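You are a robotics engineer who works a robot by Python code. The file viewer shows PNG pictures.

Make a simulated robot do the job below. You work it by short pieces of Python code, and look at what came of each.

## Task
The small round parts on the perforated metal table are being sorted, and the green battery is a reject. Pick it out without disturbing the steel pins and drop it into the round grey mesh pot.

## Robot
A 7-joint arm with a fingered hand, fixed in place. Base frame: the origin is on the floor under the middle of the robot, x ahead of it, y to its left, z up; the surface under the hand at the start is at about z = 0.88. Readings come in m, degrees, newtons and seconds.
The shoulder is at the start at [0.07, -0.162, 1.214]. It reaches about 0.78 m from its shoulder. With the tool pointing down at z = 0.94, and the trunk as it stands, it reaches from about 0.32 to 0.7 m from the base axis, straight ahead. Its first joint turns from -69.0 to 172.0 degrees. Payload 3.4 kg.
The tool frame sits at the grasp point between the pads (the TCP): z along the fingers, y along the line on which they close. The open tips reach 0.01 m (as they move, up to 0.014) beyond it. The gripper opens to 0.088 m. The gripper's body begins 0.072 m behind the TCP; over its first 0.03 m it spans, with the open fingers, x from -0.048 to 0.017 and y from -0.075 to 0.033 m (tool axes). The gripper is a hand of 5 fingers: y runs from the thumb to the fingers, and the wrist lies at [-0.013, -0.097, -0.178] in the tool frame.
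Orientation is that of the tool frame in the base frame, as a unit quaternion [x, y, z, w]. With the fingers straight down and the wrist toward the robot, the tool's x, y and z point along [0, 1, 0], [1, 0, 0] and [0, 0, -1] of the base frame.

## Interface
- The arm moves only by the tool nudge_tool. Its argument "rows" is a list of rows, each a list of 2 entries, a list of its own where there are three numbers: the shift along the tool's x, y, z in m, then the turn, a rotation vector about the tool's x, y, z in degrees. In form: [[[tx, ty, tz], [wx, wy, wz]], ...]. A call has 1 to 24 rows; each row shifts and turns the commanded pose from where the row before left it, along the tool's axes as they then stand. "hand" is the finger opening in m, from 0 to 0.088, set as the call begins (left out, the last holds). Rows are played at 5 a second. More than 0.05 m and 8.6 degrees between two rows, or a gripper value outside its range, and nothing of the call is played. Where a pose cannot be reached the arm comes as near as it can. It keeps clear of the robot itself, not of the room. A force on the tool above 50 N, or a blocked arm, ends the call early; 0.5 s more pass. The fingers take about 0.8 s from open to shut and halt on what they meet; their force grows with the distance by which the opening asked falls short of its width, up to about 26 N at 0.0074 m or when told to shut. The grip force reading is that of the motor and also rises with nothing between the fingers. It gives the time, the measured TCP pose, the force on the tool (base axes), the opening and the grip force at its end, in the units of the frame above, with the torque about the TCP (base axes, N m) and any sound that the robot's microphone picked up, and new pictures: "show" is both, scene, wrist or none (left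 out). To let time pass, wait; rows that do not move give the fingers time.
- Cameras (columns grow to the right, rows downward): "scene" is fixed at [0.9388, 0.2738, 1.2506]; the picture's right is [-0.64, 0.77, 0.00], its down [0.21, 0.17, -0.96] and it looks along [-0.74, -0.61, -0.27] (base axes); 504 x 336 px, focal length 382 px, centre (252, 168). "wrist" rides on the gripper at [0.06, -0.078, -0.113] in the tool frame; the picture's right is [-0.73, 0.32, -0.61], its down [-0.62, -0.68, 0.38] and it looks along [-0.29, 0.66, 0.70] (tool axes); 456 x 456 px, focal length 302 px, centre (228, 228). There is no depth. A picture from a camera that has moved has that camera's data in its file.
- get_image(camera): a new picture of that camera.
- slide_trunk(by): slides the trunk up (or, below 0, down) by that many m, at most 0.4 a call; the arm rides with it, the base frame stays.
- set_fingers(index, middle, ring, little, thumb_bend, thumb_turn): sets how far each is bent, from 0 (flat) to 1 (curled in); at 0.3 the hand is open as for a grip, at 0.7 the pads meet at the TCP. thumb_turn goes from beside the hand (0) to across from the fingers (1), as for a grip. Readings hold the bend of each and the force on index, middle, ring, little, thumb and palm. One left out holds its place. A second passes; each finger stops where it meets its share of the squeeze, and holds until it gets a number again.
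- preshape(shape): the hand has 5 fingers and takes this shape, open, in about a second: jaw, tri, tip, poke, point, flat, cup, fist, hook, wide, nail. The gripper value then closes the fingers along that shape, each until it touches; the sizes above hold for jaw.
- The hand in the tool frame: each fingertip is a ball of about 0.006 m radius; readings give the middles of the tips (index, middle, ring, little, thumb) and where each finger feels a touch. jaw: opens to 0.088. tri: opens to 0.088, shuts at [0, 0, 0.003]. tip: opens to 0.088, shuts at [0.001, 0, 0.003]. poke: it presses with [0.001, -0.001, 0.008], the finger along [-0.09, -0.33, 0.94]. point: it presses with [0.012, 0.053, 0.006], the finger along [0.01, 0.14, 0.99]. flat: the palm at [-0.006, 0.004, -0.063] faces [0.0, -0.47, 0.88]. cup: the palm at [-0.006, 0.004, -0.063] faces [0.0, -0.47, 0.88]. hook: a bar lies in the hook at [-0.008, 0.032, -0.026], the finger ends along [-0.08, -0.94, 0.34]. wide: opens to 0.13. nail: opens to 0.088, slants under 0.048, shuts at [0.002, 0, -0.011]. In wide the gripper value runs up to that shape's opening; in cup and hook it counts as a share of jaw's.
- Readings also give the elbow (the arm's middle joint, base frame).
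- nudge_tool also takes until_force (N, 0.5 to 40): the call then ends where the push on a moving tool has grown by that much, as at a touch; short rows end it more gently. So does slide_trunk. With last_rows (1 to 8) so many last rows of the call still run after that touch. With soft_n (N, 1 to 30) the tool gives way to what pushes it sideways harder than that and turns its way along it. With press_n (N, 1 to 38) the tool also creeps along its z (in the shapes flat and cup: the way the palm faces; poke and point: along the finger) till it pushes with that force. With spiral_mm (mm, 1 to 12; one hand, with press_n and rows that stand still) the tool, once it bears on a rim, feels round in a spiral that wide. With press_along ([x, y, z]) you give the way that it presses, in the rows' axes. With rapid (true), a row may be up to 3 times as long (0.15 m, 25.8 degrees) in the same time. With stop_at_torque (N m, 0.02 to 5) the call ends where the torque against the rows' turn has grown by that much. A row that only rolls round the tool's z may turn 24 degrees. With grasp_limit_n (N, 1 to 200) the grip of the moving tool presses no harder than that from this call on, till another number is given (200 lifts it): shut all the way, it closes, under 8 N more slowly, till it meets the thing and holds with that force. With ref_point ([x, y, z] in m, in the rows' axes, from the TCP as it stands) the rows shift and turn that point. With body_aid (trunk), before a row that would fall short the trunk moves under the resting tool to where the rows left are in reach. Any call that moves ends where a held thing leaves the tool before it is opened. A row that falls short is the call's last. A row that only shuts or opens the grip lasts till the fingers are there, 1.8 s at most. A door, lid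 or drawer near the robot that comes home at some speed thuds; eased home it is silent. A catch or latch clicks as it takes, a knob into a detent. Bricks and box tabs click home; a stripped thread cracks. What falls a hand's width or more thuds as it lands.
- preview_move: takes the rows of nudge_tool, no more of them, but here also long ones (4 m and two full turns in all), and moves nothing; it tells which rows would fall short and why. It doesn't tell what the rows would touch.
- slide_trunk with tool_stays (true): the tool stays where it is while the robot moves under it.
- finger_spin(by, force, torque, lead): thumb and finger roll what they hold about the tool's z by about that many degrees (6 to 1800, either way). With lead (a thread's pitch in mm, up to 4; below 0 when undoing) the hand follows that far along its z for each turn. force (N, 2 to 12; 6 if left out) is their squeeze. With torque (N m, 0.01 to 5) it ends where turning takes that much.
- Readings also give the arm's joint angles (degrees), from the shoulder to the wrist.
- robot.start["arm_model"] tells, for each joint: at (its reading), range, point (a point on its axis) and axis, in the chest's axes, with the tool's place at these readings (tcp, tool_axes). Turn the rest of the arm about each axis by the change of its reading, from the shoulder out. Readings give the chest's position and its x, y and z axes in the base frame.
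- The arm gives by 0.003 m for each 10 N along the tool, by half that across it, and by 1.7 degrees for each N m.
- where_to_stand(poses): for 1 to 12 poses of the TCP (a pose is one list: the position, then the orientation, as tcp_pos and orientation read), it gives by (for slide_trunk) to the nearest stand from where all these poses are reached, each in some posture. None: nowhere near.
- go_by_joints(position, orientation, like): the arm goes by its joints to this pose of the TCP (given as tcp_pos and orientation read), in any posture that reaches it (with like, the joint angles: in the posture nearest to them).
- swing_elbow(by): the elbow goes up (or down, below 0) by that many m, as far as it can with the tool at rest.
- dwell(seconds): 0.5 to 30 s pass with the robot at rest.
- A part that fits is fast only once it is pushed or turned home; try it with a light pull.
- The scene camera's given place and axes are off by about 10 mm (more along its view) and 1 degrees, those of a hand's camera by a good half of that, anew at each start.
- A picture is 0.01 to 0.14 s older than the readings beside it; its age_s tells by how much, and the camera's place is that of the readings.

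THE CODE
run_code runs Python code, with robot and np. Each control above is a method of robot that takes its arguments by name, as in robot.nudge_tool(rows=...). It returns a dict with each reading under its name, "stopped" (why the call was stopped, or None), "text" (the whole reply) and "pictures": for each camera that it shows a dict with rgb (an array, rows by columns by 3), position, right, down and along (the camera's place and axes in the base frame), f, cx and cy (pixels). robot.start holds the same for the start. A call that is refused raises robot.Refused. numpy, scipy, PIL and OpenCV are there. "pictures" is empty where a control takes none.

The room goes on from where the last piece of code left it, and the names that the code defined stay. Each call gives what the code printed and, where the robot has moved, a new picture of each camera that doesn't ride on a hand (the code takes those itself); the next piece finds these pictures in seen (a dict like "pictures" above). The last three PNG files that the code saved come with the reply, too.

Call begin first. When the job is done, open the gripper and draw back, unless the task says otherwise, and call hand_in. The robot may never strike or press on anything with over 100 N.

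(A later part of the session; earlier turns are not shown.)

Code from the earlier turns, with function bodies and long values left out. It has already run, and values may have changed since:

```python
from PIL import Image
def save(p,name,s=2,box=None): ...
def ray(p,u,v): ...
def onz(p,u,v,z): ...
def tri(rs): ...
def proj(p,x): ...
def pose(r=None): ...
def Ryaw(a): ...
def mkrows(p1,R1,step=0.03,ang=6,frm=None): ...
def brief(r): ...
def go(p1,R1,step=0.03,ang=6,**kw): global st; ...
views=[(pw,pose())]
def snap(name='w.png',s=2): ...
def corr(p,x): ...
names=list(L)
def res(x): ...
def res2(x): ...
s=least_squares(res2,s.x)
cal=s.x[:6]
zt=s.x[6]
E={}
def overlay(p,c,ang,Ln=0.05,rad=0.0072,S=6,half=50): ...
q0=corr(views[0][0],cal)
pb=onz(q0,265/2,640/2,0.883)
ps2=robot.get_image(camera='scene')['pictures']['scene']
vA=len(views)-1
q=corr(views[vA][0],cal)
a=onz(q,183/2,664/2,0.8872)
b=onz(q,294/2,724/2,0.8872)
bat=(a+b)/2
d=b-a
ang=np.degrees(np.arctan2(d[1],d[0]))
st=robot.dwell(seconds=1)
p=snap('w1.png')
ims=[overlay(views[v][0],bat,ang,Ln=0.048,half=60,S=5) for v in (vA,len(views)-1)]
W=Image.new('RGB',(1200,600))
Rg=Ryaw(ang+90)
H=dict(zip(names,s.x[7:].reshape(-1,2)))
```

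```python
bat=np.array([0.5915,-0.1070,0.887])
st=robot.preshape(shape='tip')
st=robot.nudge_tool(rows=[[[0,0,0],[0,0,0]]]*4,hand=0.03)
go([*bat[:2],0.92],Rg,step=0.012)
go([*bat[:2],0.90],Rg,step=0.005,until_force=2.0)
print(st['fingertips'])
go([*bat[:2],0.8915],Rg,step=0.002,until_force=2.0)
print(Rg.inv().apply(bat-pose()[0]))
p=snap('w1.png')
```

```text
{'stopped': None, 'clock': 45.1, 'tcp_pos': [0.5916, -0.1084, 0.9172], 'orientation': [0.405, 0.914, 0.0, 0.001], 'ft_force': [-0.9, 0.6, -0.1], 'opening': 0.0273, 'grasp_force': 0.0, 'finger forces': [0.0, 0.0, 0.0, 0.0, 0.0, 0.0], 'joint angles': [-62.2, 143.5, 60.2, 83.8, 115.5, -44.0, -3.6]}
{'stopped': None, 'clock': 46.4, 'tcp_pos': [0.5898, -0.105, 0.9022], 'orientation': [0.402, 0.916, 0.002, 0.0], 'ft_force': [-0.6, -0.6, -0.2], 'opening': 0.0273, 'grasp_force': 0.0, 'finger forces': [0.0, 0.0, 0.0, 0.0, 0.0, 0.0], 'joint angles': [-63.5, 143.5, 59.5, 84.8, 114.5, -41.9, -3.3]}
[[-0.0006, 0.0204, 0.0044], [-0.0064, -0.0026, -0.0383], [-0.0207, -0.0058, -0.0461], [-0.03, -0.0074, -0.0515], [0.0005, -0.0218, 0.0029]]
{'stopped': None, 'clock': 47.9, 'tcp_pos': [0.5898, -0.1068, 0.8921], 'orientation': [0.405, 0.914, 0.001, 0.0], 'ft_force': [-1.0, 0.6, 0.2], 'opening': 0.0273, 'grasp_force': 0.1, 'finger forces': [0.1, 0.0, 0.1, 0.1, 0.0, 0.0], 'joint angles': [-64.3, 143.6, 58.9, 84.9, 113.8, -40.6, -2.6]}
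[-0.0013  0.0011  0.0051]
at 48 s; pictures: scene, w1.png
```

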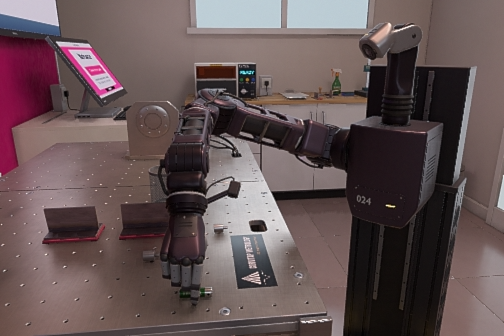

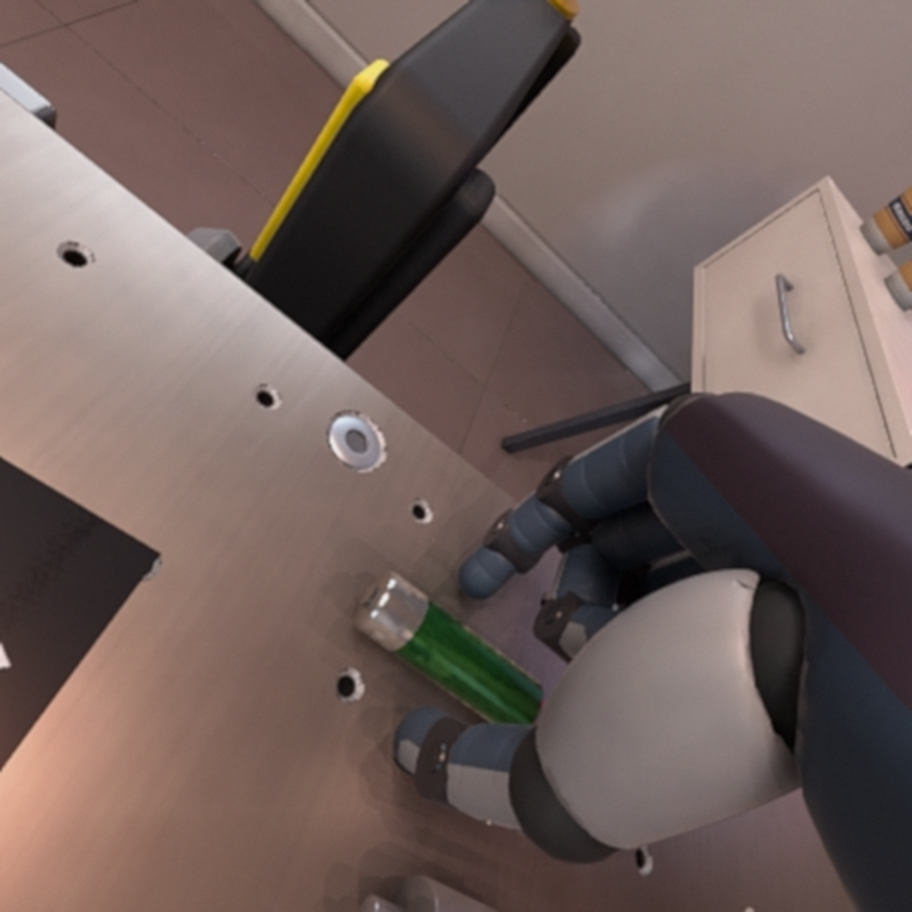

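```python
Z=[[0,0,0],[0,0,0]]
st=robot.nudge_tool(rows=[[[-0.0005,0.0003,0.0008],[0,0,0]]]*2+[Z],until_force=2.0); brief(st)
st=robot.nudge_tool(rows=[Z]*5,hand=0.0,grasp_limit_n=4); brief(st); print(st.get('touch'),st['fingertips'])
if min(st['finger forces'][0],st['finger forces'][4])>2:
    st=robot.nudge_tool(rows=[[[0,0,-0.002],[0,0,0]]]*2+[[[0.005,0,0],[0,0,0]]]*7+[Z]); brief(st); print(st.get('touch'),st['fingertips'])
p=snap('w1.png')
```

```text
{'stopped': None, 'clock': 48.7, 'tcp_pos': [0.5921, -0.1063, 0.891], 'orientation': [0.405, 0.914, 0.001, 0.0], 'ft_force': [-0.6, 0.7, 0.1], 'opening': 0.0273, 'grasp_force': 0.1, 'finger forces': [0.1, 0.0, 0.0, 0.1, 0.1, 0.0], 'joint angles': [-64.6, 143.6, 58.9, 84.5, 113.9, -40.6, -3.1]}
{'stopped': None, 'clock': 50.7, 'tcp_pos': [0.5921, -0.1064, 0.891], 'orientation': [0.405, 0.914, 0.001, 0.0], 'ft_force': [0.5, -0.6, 0.8], 'opening': 0.0073, 'grasp_force': 4.1, 'finger forces': [5.5, 0.1, 0.0, 0.0, 4.7, 0.1], 'joint angles': [-64.6, 143.6, 58.9, 84.5, 113.9, -40.6, -3.1]}
[[0.001, 0.0055, 0.0043], None, None, None, [-0.0007, -0.009, 0.0039]] [[0.0009, 0.0083, 0.0036], [-0.0073, -0.0032, -0.045], [-0.0212, -0.0053, -0.0525], [-0.0307, -0.0062, -0.0567], [0.0002, -0.0141, 0.0034]]
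{'stopped': None, 'clock': 53.2, 'tcp_pos': [0.5692, -0.0815, 0.8934], 'orientation': [0.406, 0.914, -0.003, -0.002], 'ft_force': [-0.4, -0.2, -1.6], 'opening': 0.007, 'grasp_force': 4.3, 'finger forces': [4.5, 0.0, 0.0, 0.0, 4.4, 0.0], 'joint angles': [-60.8, 145.1, 56.1, 91.4, 110.3, -38.2, 6.1]}
[[0.0005, 0.0047, 0.003], None, None, None, [-0.0006, -0.0086, 0.0034]] [[0.0009, 0.0083, 0.0036], [-0.0072, -0.0018, -0.0464], [-0.0212, -0.0048, -0.0521], [-0.0314, -0.0049, -0.0569], [0.0004, -0.0121, 0.0024]]
at 53 s; pictures: scene, w1.png
```

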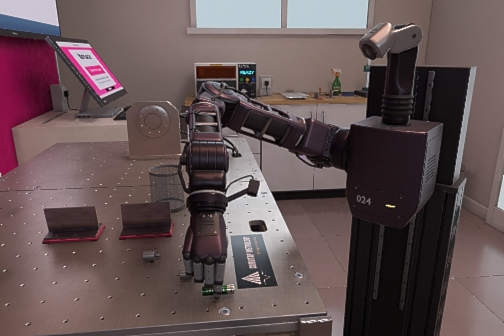

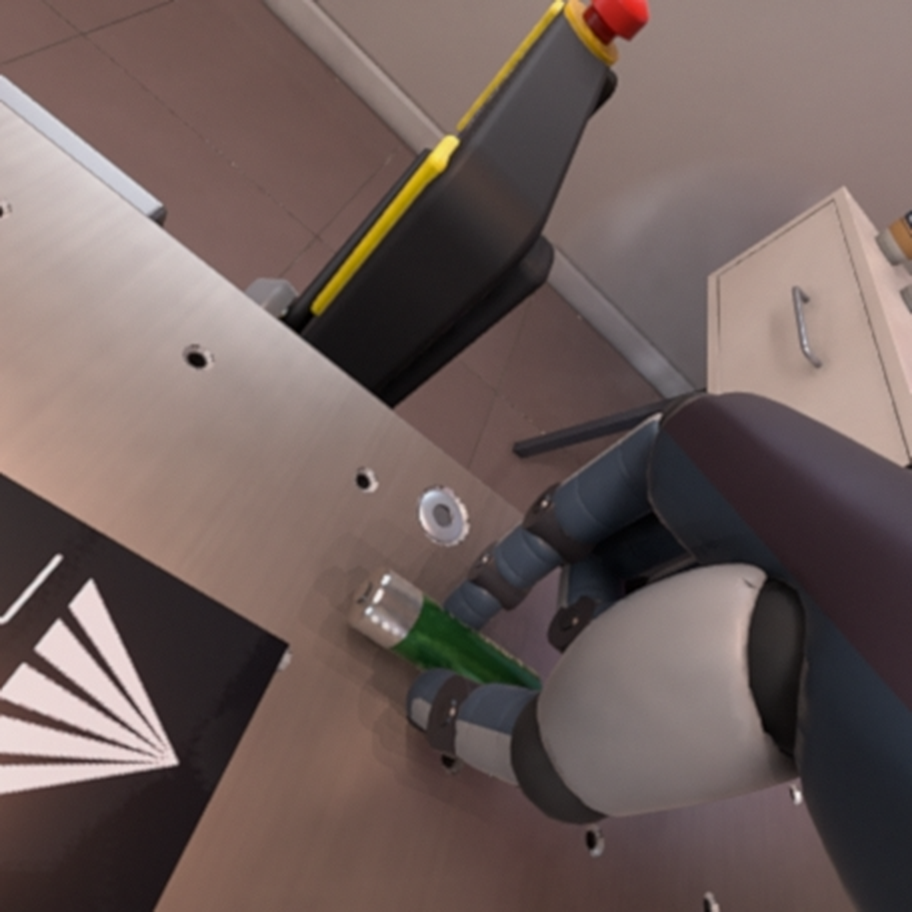

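```python
st=robot.nudge_tool(rows=[[[0,0,0.001],[0,0,0]]]*3+[Z],until_force=1.5); brief(st)
st=robot.nudge_tool(rows=[Z]*6,hand=0.028); brief(st)
t,_=pose()
go([t[0],t[1],0.93],Rg,step=0.008)
st=robot.preshape(shape='nail')
st=robot.nudge_tool(rows=[Z]*3,hand=0.026)
st=robot.dwell(seconds=1); brief(st); print(st['fingertips'])
p=snap('w1.png')
```

```text
{'stopped': None, 'clock': 54.2, 'tcp_pos': [0.5686, -0.0817, 0.8915], 'orientation': [0.406, 0.914, -0.003, -0.001], 'ft_force': [-0.2, -0.9, -0.5], 'opening': 0.007, 'grasp_force': 3.8, 'finger forces': [4.4, 0.1, 0.0, 0.0, 4.4, 0.1], 'joint angles': [-60.9, 145.1, 55.7, 91.8, 109.8, -37.6, 6.6]}
{'stopped': None, 'clock': 56.2, 'tcp_pos': [0.5684, -0.0816, 0.8916], 'orientation': [0.406, 0.914, -0.003, -0.001], 'ft_force': [0.1, 0.5, -0.2], 'opening': 0.0268, 'grasp_force': 0.0, 'finger forces': [0.0, 0.1, 0.0, 0.0, 0.1, 0.1], 'joint angles': [-60.9, 145.1, 55.8, 91.8, 109.8, -37.6, 6.6]}
{'stopped': None, 'clock': 57.7, 'tcp_pos': [0.5689, -0.0823, 0.9308], 'orientation': [0.405, 0.914, 0.001, -0.001], 'ft_force': [-0.2, -0.4, 0.7], 'opening': 0.0268, 'grasp_force': 0.0, 'finger forces': [0.0, 0.1, 0.0, 0.0, 0.0, 0.1], 'joint angles': [-57.9, 144.8, 58.5, 89.8, 113.8, -42.5, 4.0]}
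{'stopped': None, 'clock': 61.5, 'tcp_pos': [0.5691, -0.0826, 0.9303], 'orientation': [0.405, 0.914, 0.001, -0.001], 'ft_force': [-0.6, -0.4, 0.6], 'opening': 0.0268, 'grasp_force': 0.0, 'finger forces': [0.1, 0.1, 0.1, 0.0, 0.1, 0.0], 'joint angles': [-58.0, 144.8, 58.4, 89.8, 113.8, -42.5, 4.0]}
[[0.0026, 0.0188, -0.0115], [-0.0063, -0.0024, -0.0401], [-0.021, -0.0057, -0.0464], [-0.0306, -0.0072, -0.0524], [0.0007, -0.0199, -0.0122]]
at 61 s; pictures: scene, w1.png
```

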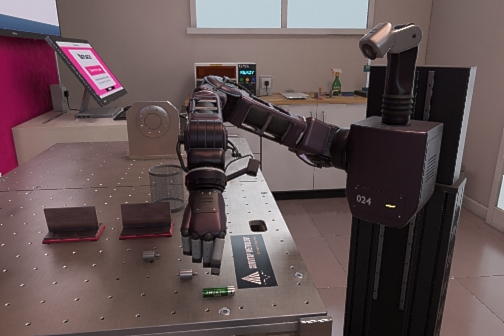

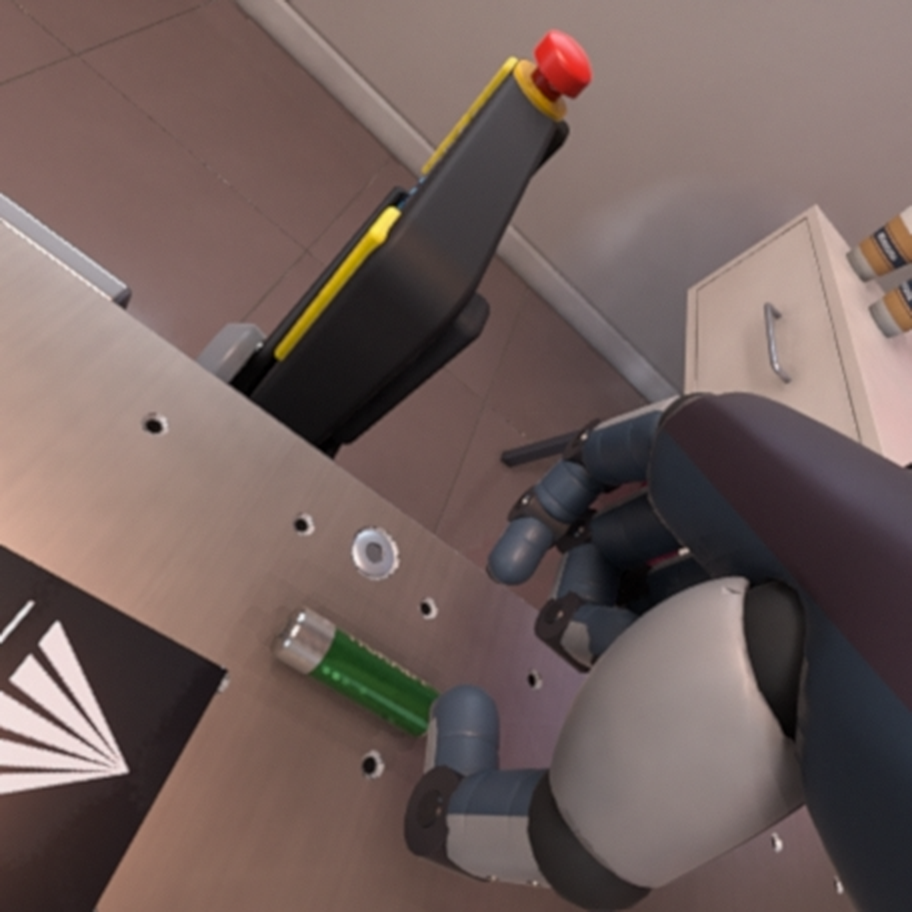

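```python
q=corr(p,cal)
a=onz(q,290/2,633/2,0.8872); b=onz(q,431/2,716/2,0.8872)
d=b-a; ang=np.degrees(np.arctan2(d[1],d[0])); bat=a+d/np.linalg.norm(d)*0.0238; print(a,b,bat,ang,np.linalg.norm(d))
im0=overlay(p,bat,ang,Ln=0.048,half=60,S=5)
Rg=Ryaw(ang+90)
tg=bat-Rg.apply([0.0017,-0.0005,0])
print('pin in tool',Rg.inv().apply(E['pin']-np.r_[tg[:2],0.875]))
go([*tg[:2],0.90],Rg,step=0.008)
go([*tg[:2],0.889],Rg,step=0.004,until_force=2)
print(Rg.inv().apply(tg-pose()[0]))
p=snap('w1.png')
W=Image.new('RGB',(1200,600)); W.paste(im0,(0,0)); W.paste(overlay(p,bat,ang,Ln=0.048,half=75,S=4),(600,0)); W.save('o.png')
```

```text
[ 0.5508 -0.0653  0.8872] [ 0.5851 -0.0995  0.8872] [ 0.5676 -0.082   0.8872] -44.892221650687375 0.048463892854818245
pin in tool [-0.0497 -0.0536 -0.0139]
{'stopped': None, 'clock': 62.6, 'tcp_pos': [0.5699, -0.0824, 0.8983], 'orientation': [0.38, 0.925, 0.001, -0.001], 'ft_force': [-1.1, 0.0, 0.3], 'opening': 0.0268, 'grasp_force': 0.0, 'finger forces': [0.0, 0.0, 0.0, 0.0, 0.0, 0.0], 'joint angles': [-61.8, 144.2, 58.2, 90.5, 112.8, -39.5, 0.4]}
{'stopped': None, 'clock': 63.5, 'tcp_pos': [0.5681, -0.0824, 0.8893], 'orientation': [0.38, 0.925, -0.002, 0.003], 'ft_force': [0.0, 0.2, -0.1], 'opening': 0.0268, 'grasp_force': 0.0, 'finger forces': [0.0, 0.1, 0.0, 0.1, 0.0, 0.0], 'joint angles': [-62.1, 144.2, 57.3, 91.2, 111.6, -38.2, 1.0]}
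[-0.0011  0.0004  0.0021]
at 64 s; pictures: scene, w1.png, o.png
```

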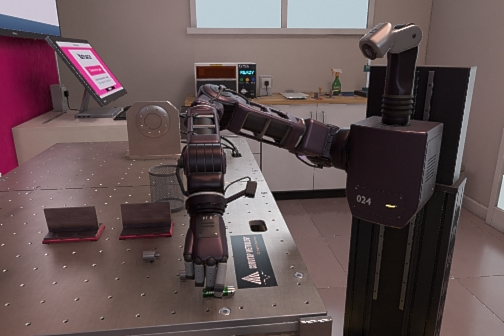

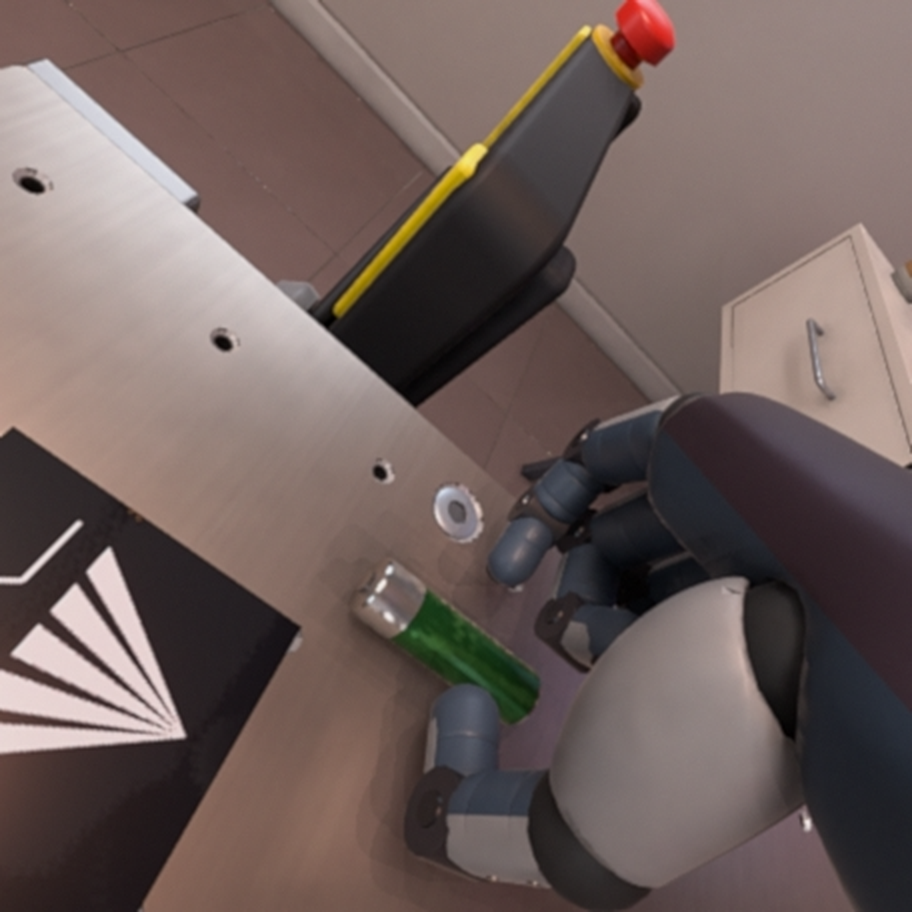

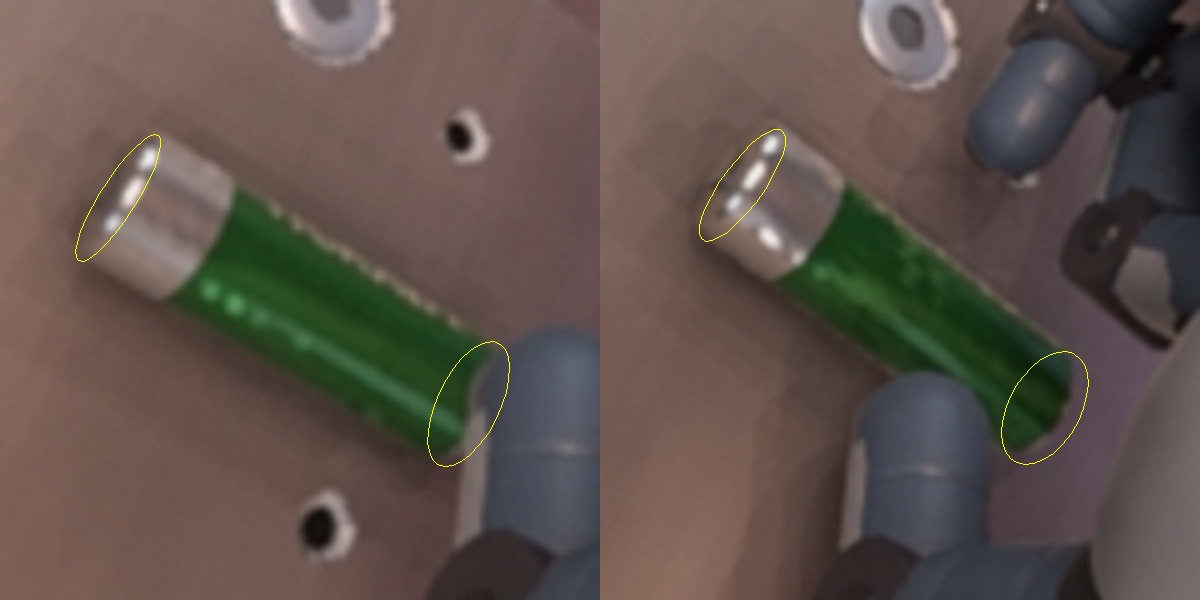

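```python
st=robot.nudge_tool(rows=[[[0,0,0.0025],[0,0,0]]]*4,until_force=2); brief(st)
st=robot.nudge_tool(rows=[Z]*6,press_n=3); brief(st); print(st['fingertips'],st.get('touch'),st.get('mean force'))
p=snap('w1.png')
```

```text
{'stopped': None, 'clock': 64.7, 'tcp_pos': [0.5687, -0.0818, 0.8807], 'orientation': [0.38, 0.925, -0.002, 0.003], 'ft_force': [-0.2, -0.1, 0.1], 'opening': 0.0268, 'grasp_force': 0.1, 'finger forces': [0.1, 0.0, 0.1, 0.1, 0.0, 0.0], 'joint angles': [-62.9, 144.3, 56.7, 91.4, 110.8, -37.0, 1.4]}
{'stopped': None, 'clock': 66.4, 'tcp_pos': [0.5691, -0.0812, 0.8742], 'orientation': [0.38, 0.925, -0.001, 0.003], 'ft_force': [-0.4, 0.3, 2.0], 'opening': 0.0274, 'grasp_force': 0.0, 'finger forces': [2.6, 0.0, 0.1, 0.1, 0.5, 0.0], 'joint angles': [-63.5, 144.5, 56.3, 91.5, 110.2, -36.0, 1.7]}
[[0.0026, 0.0188, -0.0115], [-0.0063, -0.0024, -0.0401], [-0.021, -0.0057, -0.0464], [-0.0306, -0.0072, -0.0524], [0.0007, -0.0199, -0.0122]] [[0.0052, 0.0153, -0.0051], None, None, None, [0.0003, -0.0199, -0.0055]] [0.04, -0.25, 0.69]
at 66 s; pictures: scene, w1.png
```

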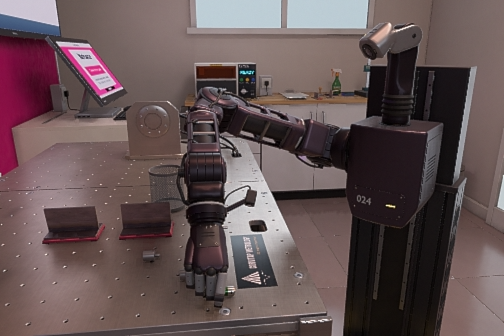

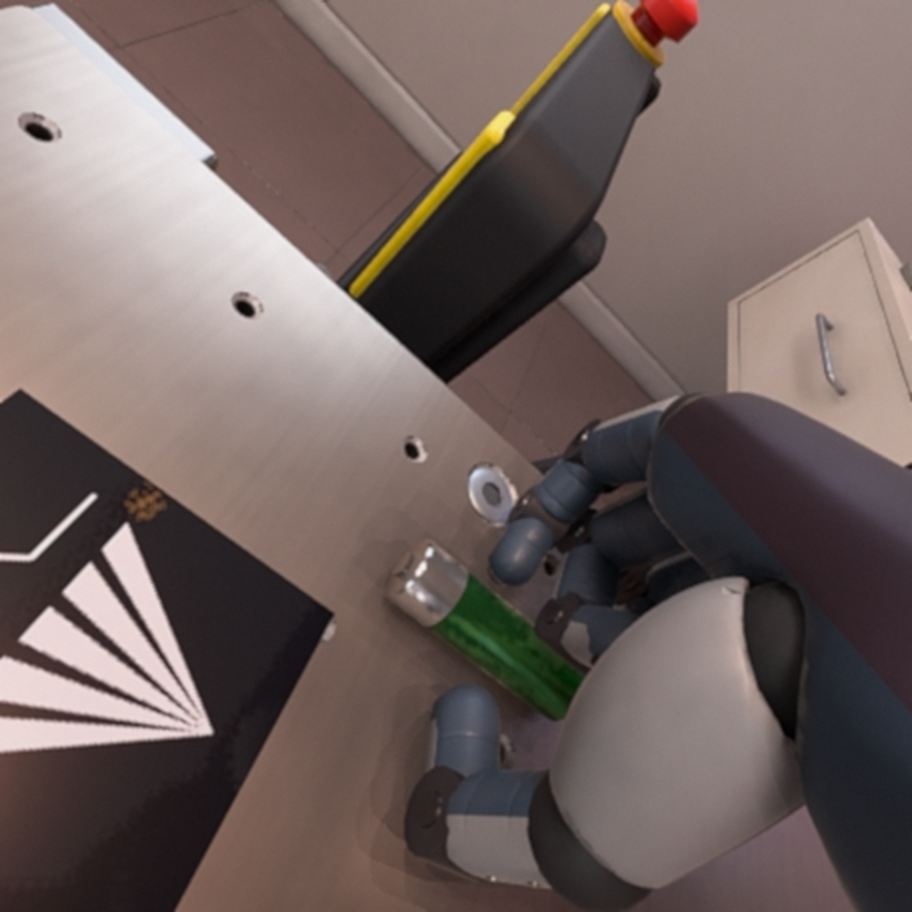

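```python
def fb(r): print('  tips',r['fingertips'][0],r['fingertips'][4],'touch',r.get('touch'))
st=robot.nudge_tool(rows=[Z]*6,hand=0.0,grasp_limit_n=5,press_n=3); brief(st); fb(st)
p=snap('w1.png')
st=robot.nudge_tool(rows=[[[0,0,-0.004],[0,0,0]]]*4+[Z]*2); brief(st); fb(st)
p=snap('w2.png')
st=robot.dwell(seconds=6); brief(st); fb(st)
p=snap('w3.png')
```

```text
{'stopped': None, 'clock': 68.2, 'tcp_pos': [0.5691, -0.0821, 0.8749], 'orientation': [0.38, 0.925, -0.001, 0.003], 'ft_force': [-1.8, -0.5, 3.8], 'opening': 0.0092, 'grasp_force': 5.0, 'finger forces': [8.1, 0.0, 0.1, 0.1, 9.1, 0.0], 'joint angles': [-63.5, 144.4, 56.2, 91.6, 110.2, -36.0, 1.8]}
  tips [0.0032, 0.0076, -0.011] [0.0022, -0.0139, -0.0124] touch [[0.0029, 0.0039, -0.0104], None, None, None, [0.0013, -0.0101, -0.01]]
{'stopped': None, 'clock': 69.5, 'tcp_pos': [0.5688, -0.0826, 0.8904], 'orientation': [0.38, 0.925, -0.002, 0.003], 'ft_force': [-1.2, 0.2, -0.3], 'opening': 0.0084, 'grasp_force': 4.8, 'finger forces': [5.7, 0.0, 0.0, 0.0, 5.5, 0.0], 'joint angles': [-62.3, 144.3, 57.2, 91.0, 111.7, -38.1, 0.9]}
  tips [0.0025, 0.0088, -0.0102] [0.002, -0.0142, -0.0109] touch [[0.0027, 0.0046, -0.0115], None, None, None, [0.0019, -0.0102, -0.0122]]
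{'stopped': None, 'clock': 75.5, 'tcp_pos': [0.5688, -0.0826, 0.8902], 'orientation': [0.38, 0.925, -0.002, 0.003], 'ft_force': [-0.1, -0.1, -0.8], 'opening': 0.0085, 'grasp_force': 5.4, 'finger forces': [5.8, 0.0, 0.1, 0.0, 5.8, 0.0], 'joint angles': [-62.3, 144.3, 57.2, 91.0, 111.7, -38.1, 0.9]}
  tips [0.0025, 0.0088, -0.0102] [0.0012, -0.014, -0.0107] touch [[0.0025, 0.0049, -0.0107], None, None, None, [0.0011, -0.0096, -0.0121]]
at 76 s; pictures: scene, w1.png, w2.png, w3.png
```

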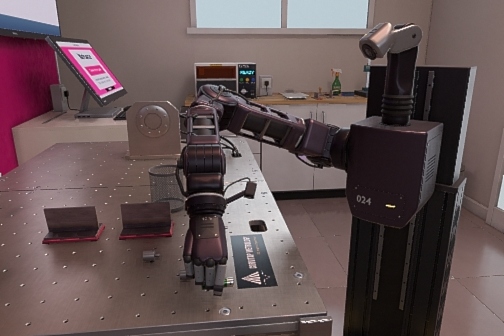

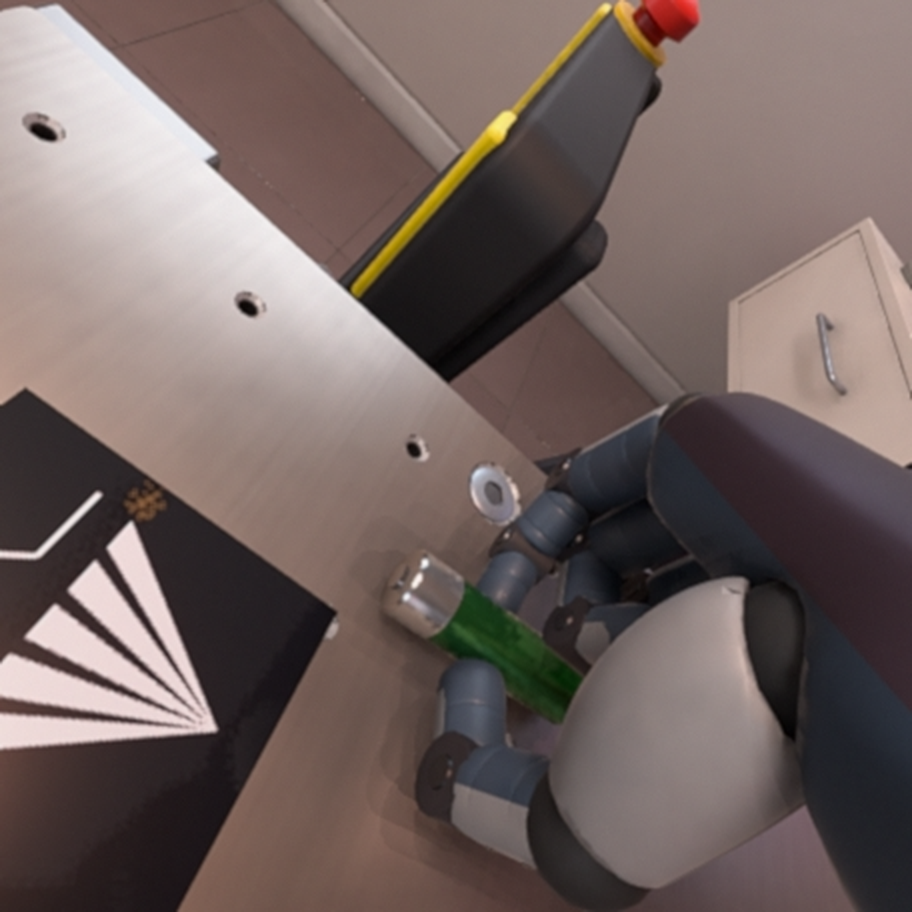

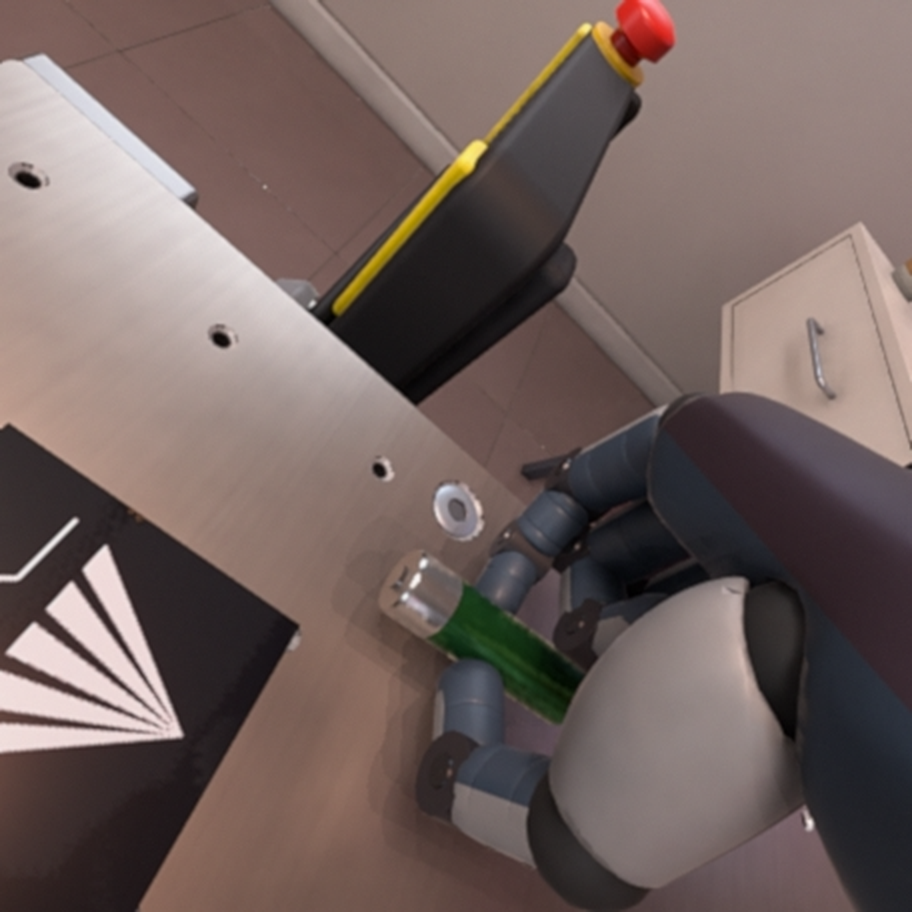

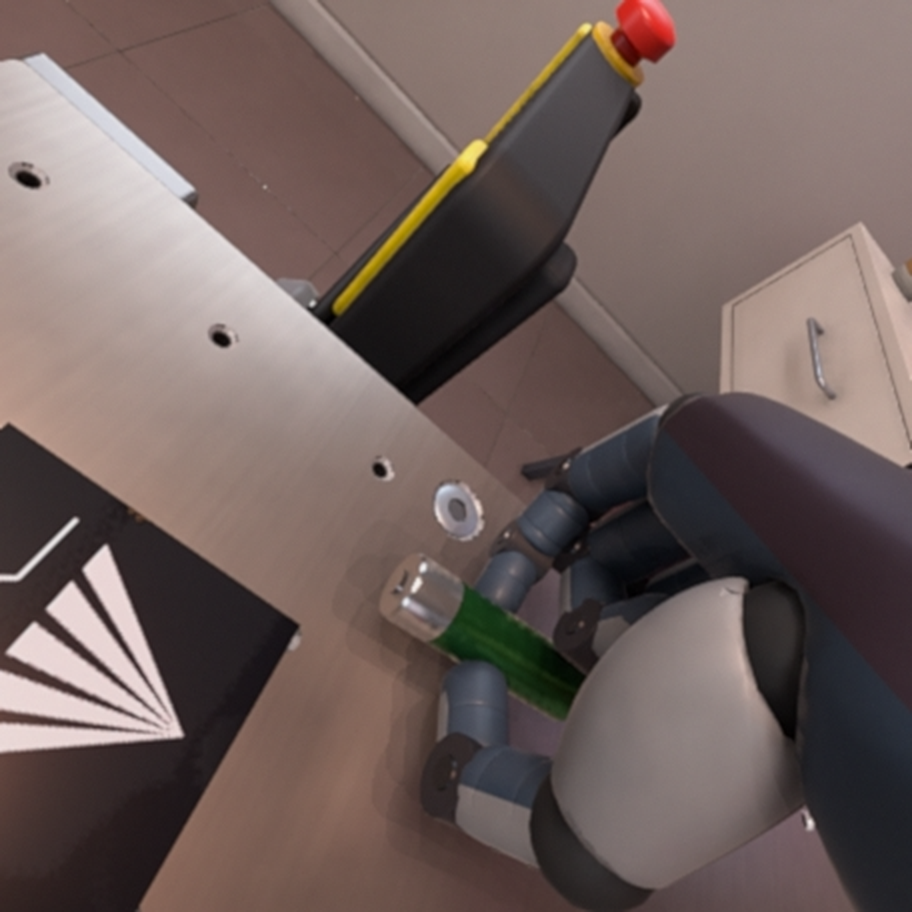

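```python
for k,uv,z in [('pin2',(226,369),.889),('pin3',(77,474),.889),('standA',(205,457),.885),('standB',(216,527),.885),('standC',(326,516),.885),('standtop',(240,463),.94),('standtop2',(345,461),.94)]:
    print(k,onz(q0,uv[0]/2,uv[1]/2,z))
rim=[onz(q0,95+u/8,265+v/8,0.97) for u,v in [(285,350),(490,128),(695,360),(490,580),(345,200),(640,200),(640,515),(345,505)]]
print(np.array(rim)-np.r_[pb[:2],0.97],np.linalg.norm(np.array(rim)[:,:2]-pb[:2],axis=1))
def path(wps,step):
    rows=[];frm=pose()
    for p1,R1 in wps:
        rows+=mkrows(p1,R1,step,3,frm); frm=(np.array(p1,float),R1)
    return rows
wps=[([0.545,-0.092,0.908],Ryaw(45)),([0.495,-0.135,0.92],Ryaw(42)),([0.475,-0.22,0.935],Ryaw(35)),([0.44,-0.28,0.985],Ryaw(28)),([0.41,-0.34,1.005],Ryaw(22)),([pb[0],pb[1],1.005],Ryaw(20))]
print(robot.preview_move(rows=path(wps,0.04))['text'])
```

```text
pin2 [ 0.5651 -0.2572  0.889 ]
pin3 [ 0.4034 -0.2339  0.889 ]
standA [ 0.4801 -0.2947  0.885 ]
standB [ 0.4334 -0.3379  0.885 ]
standC [ 0.505  -0.4123  0.885 ]
standtop [ 0.4628 -0.3188  0.94  ]
standtop2 [ 0.5284 -0.3887  0.94  ]
[[-0.0202  0.0313  0.    ]
 [ 0.0352  0.0204  0.    ]
 [ 0.0208 -0.0367  0.    ]
 [-0.0337 -0.0203  0.    ]
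 [ 0.0077  0.0363  0.    ]
 [ 0.0411 -0.0121  0.    ]
 [-0.0097 -0.0402  0.    ]
 [-0.0363  0.0087  0.    ]] [0.0372 0.0407 0.0422 0.0394 0.0371 0.0429 0.0413 0.0373]
every row is in reach
fingertips at the last pose, as now bent (base frame): [[0.383, -0.417, 1.014], [0.377, -0.43, 1.052], [0.38, -0.444, 1.058], [0.383, -0.454, 1.062], [0.363, -0.427, 1.015]]
at 76 s; pictures: scene
```

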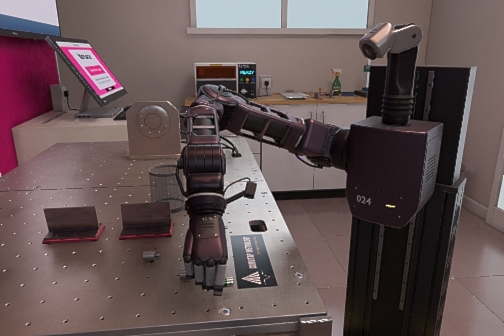

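```python
wps=[([0.56,-0.085,0.908],Ryaw(45)),([0.495,-0.135,0.92],Ryaw(42)),([0.478,-0.20,0.935],Ryaw(36))]
rows=path(wps,0.01); print(len(rows))
st=robot.nudge_tool(rows=rows); brief(st); fb(st)
p=snap('w1.png')
```

```text
19
{'stopped': None, 'clock': 79.8, 'tcp_pos': [0.478, -0.1967, 0.9329], 'orientation': [0.454, 0.891, 0.001, -0.001], 'ft_force': [0.5, -0.1, -1.0], 'opening': 0.0085, 'grasp_force': 5.0, 'finger forces': [5.8, 0.0, 0.0, 0.1, 5.8, 0.0], 'joint angles': [-41.2, 119.4, 47.4, 113.2, 105.3, -46.9, 9.3]}
  tips [0.0025, 0.0088, -0.0102] [0.0012, -0.014, -0.0107] touch [[0.0024, 0.0043, -0.0114], None, None, None, [0.0016, -0.0106, -0.0126]]
at 80 s; pictures: scene, w1.png
```

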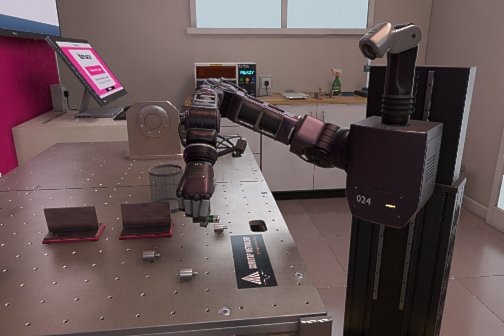

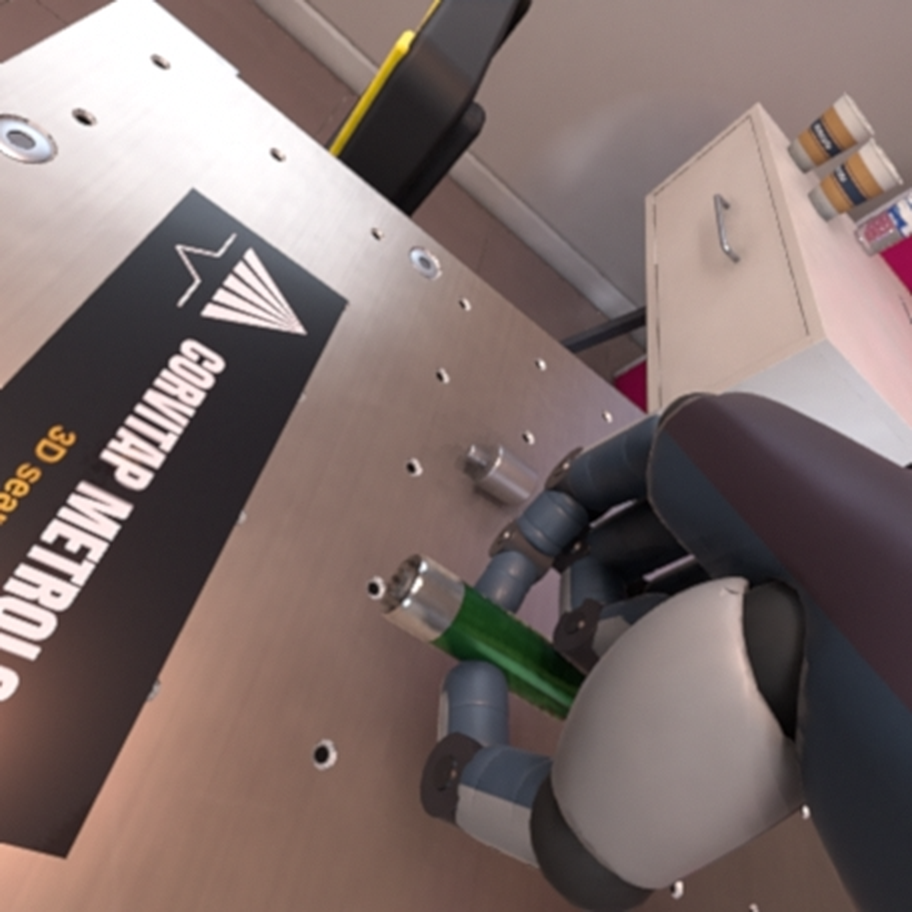

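```python
pot=np.array([0.380,-0.425])
wps=[([0.46,-0.24,0.975],Ryaw(32)),([0.42,-0.31,1.003],Ryaw(26)),([pot[0]+0.003,pot[1]+0.002,1.003],Ryaw(20))]
rows=path(wps,0.012); print(len(rows))
st=robot.nudge_tool(rows=rows+[Z]); brief(st); fb(st)
p=snap('w1.png')
ps2=robot.get_image(camera='scene')['pictures']['scene']; save(ps2,'s.png',8,(110,115,230,225))
```

```text
24
Traceback (most recent call last):
  File "code26", line 5, in <module>
    st=robot.nudge_tool(rows=rows+[Z]); brief(st); fb(st)
Refused: the rows must be a list of 1 to 24 entries
at 80 s; pictures: none, as the robot has not moved
```

```python
st=robot.nudge_tool(rows=rows); brief(st); fb(st)
p=snap('w1.png')
ps2=robot.get_image(camera='scene')['pictures']['scene']; save(ps2,'s.png',8,(110,115,230,225))
```

```text
{'stopped': None, 'clock': 85.5, 'tcp_pos': [0.3807, -0.4261, 1.0037], 'orientation': [0.575, 0.818, 0.0, -0.001], 'ft_force': [0.1, -0.4, -0.6], 'opening': 0.0084, 'grasp_force': 5.0, 'finger forces': [5.2, 0.0, 0.0, 0.0, 5.0, 0.1], 'joint angles': [42.1, 101.3, -17.3, 99.2, 111.5, -77.3, -12.8]}
  tips [0.0025, 0.0088, -0.0102] [0.0019, -0.0135, -0.0111] touch [[0.003, 0.0036, -0.0106], None, None, None, [0.0024, -0.01, -0.0127]]
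at 86 s; pictures: scene, w1.png, s.png
```

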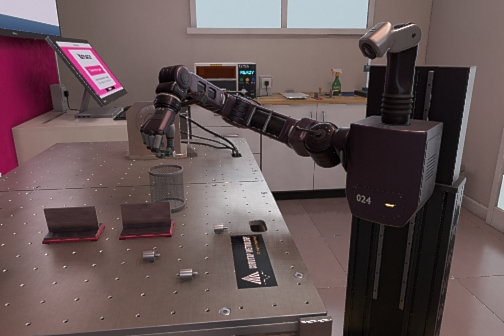

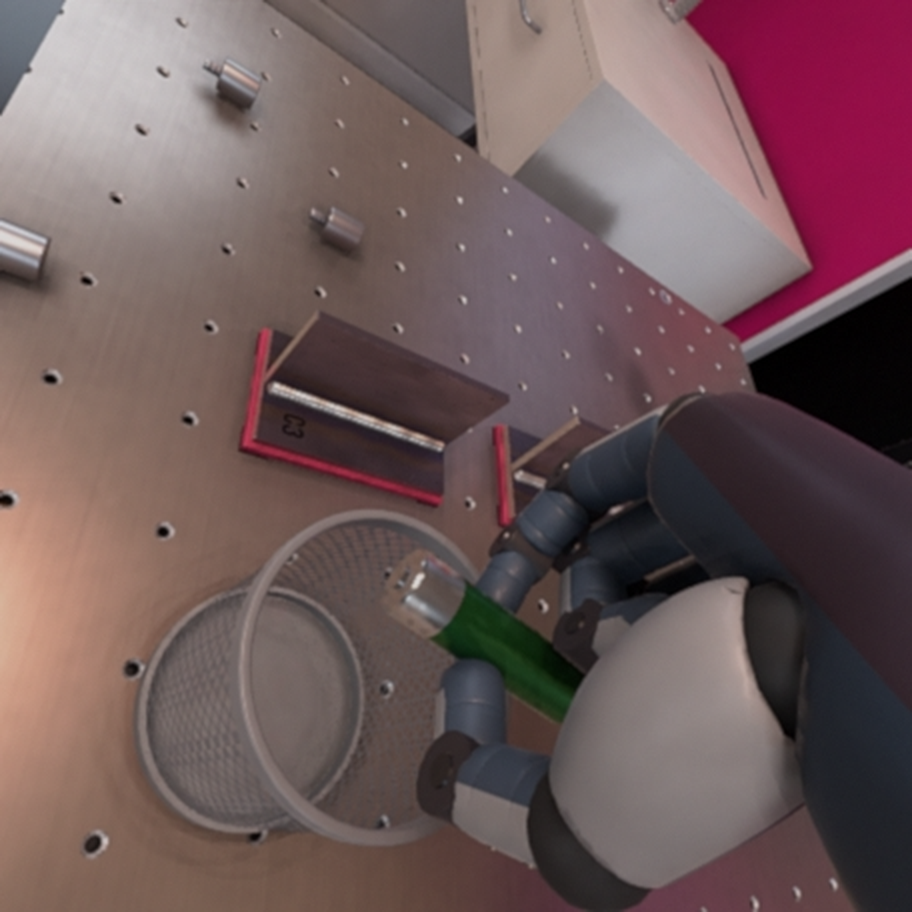

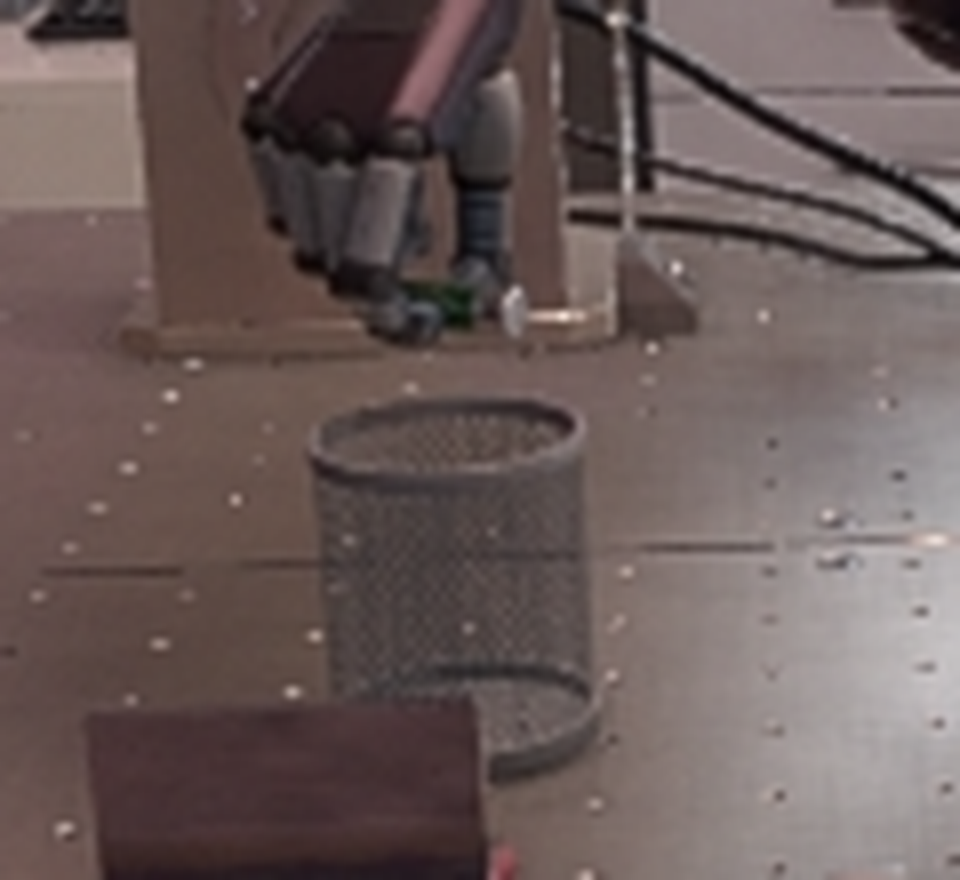

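```python
q=corr(p,cal)
def circ(P):
    P=np.array(P)[:,:2]; A=np.c_[2*P,np.ones(len(P))]; x=np.linalg.lstsq(A,(P**2).sum(1),rcond=None)[0]; return x[:2],np.sqrt(x[2]+x[0]**2+x[1]**2)
top=[(370,515),(300,540),(255,595),(243,680),(262,765),(310,818),(375,838),(425,830),(440,540),(470,572)]
bot=[(143,715),(165,640),(215,598),(290,593),(340,630),(359,700),(335,775),(235,829),(175,800)]
print('bot',circ([onz(q,u/2,v/2,0.885) for u,v in bot]))
for z in (0.965,0.97,0.975,0.98): print(z,circ([onz(q,u/2,v/2,z) for u,v in top]))
t,Rr=pose(); print('battery',t+Rr.apply([0.002,-0.003,-0.012]))
```

```text
bot (array([ 0.3817, -0.4242]), np.float64(0.04032277742600016))
0.965 (array([ 0.3866, -0.4272]), np.float64(0.042575640236066005))
0.97 (array([ 0.3837, -0.4258]), np.float64(0.04116129216350639))
0.975 (array([ 0.3807, -0.4243]), np.float64(0.039746944090945695))
0.98 (array([ 0.3778, -0.4229]), np.float64(0.03833259601838778))
battery [ 0.3772 -0.4252  1.0157]
at 86 s; pictures: none, as the robot has not moved
```

```python
Rp=Ryaw(20)
tg=np.array([0.3817,-0.4245,0])-Rp.apply([0.002,-0.003,0])
go([tg[0],tg[1],0.985],Rp,step=0.005)
go([tg[0],tg[1],0.970],Rp,step=0.004,until_force=2); fb(st)
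t,Rr=pose(); print('battery',t+Rr.apply([0.002,-0.003,-0.012]))
p=snap('w1.png')
ps2=robot.get_image(camera='scene')['pictures']['scene']; save(ps2,'s.png',8,(110,115,230,225))
```

```text
{'stopped': None, 'clock': 86.7, 'tcp_pos': [0.3863, -0.4256, 0.9862], 'orientation': [0.575, 0.818, -0.001, 0.004], 'ft_force': [0.5, 0.6, 0.0], 'opening': 0.0084, 'grasp_force': 4.6, 'finger forces': [5.2, 0.0, 0.0, 0.1, 4.9, 0.0], 'joint angles': [36.4, 106.0, -20.0, 100.6, 115.5, -68.4, -15.6]}
{'stopped': None, 'clock': 88.0, 'tcp_pos': [0.3845, -0.4233, 0.9691], 'orientation': [0.571, 0.821, 0.001, -0.002], 'ft_force': [-0.1, -0.2, -1.3], 'opening': 0.0084, 'grasp_force': 4.9, 'finger forces': [5.2, 0.0, 0.1, 0.0, 4.8, 0.1], 'joint angles': [39.1, 106.6, -25.9, 102.3, 116.2, -65.4, -16.8]}
  tips [0.0025, 0.0088, -0.0102] [0.0019, -0.0135, -0.0111] touch [[0.0034, 0.0034, -0.0108], None, None, None, [0.0024, -0.0096, -0.0117]]
battery [ 0.381  -0.4225  0.9811]
at 88 s; pictures: scene, w1.png, s.png
```

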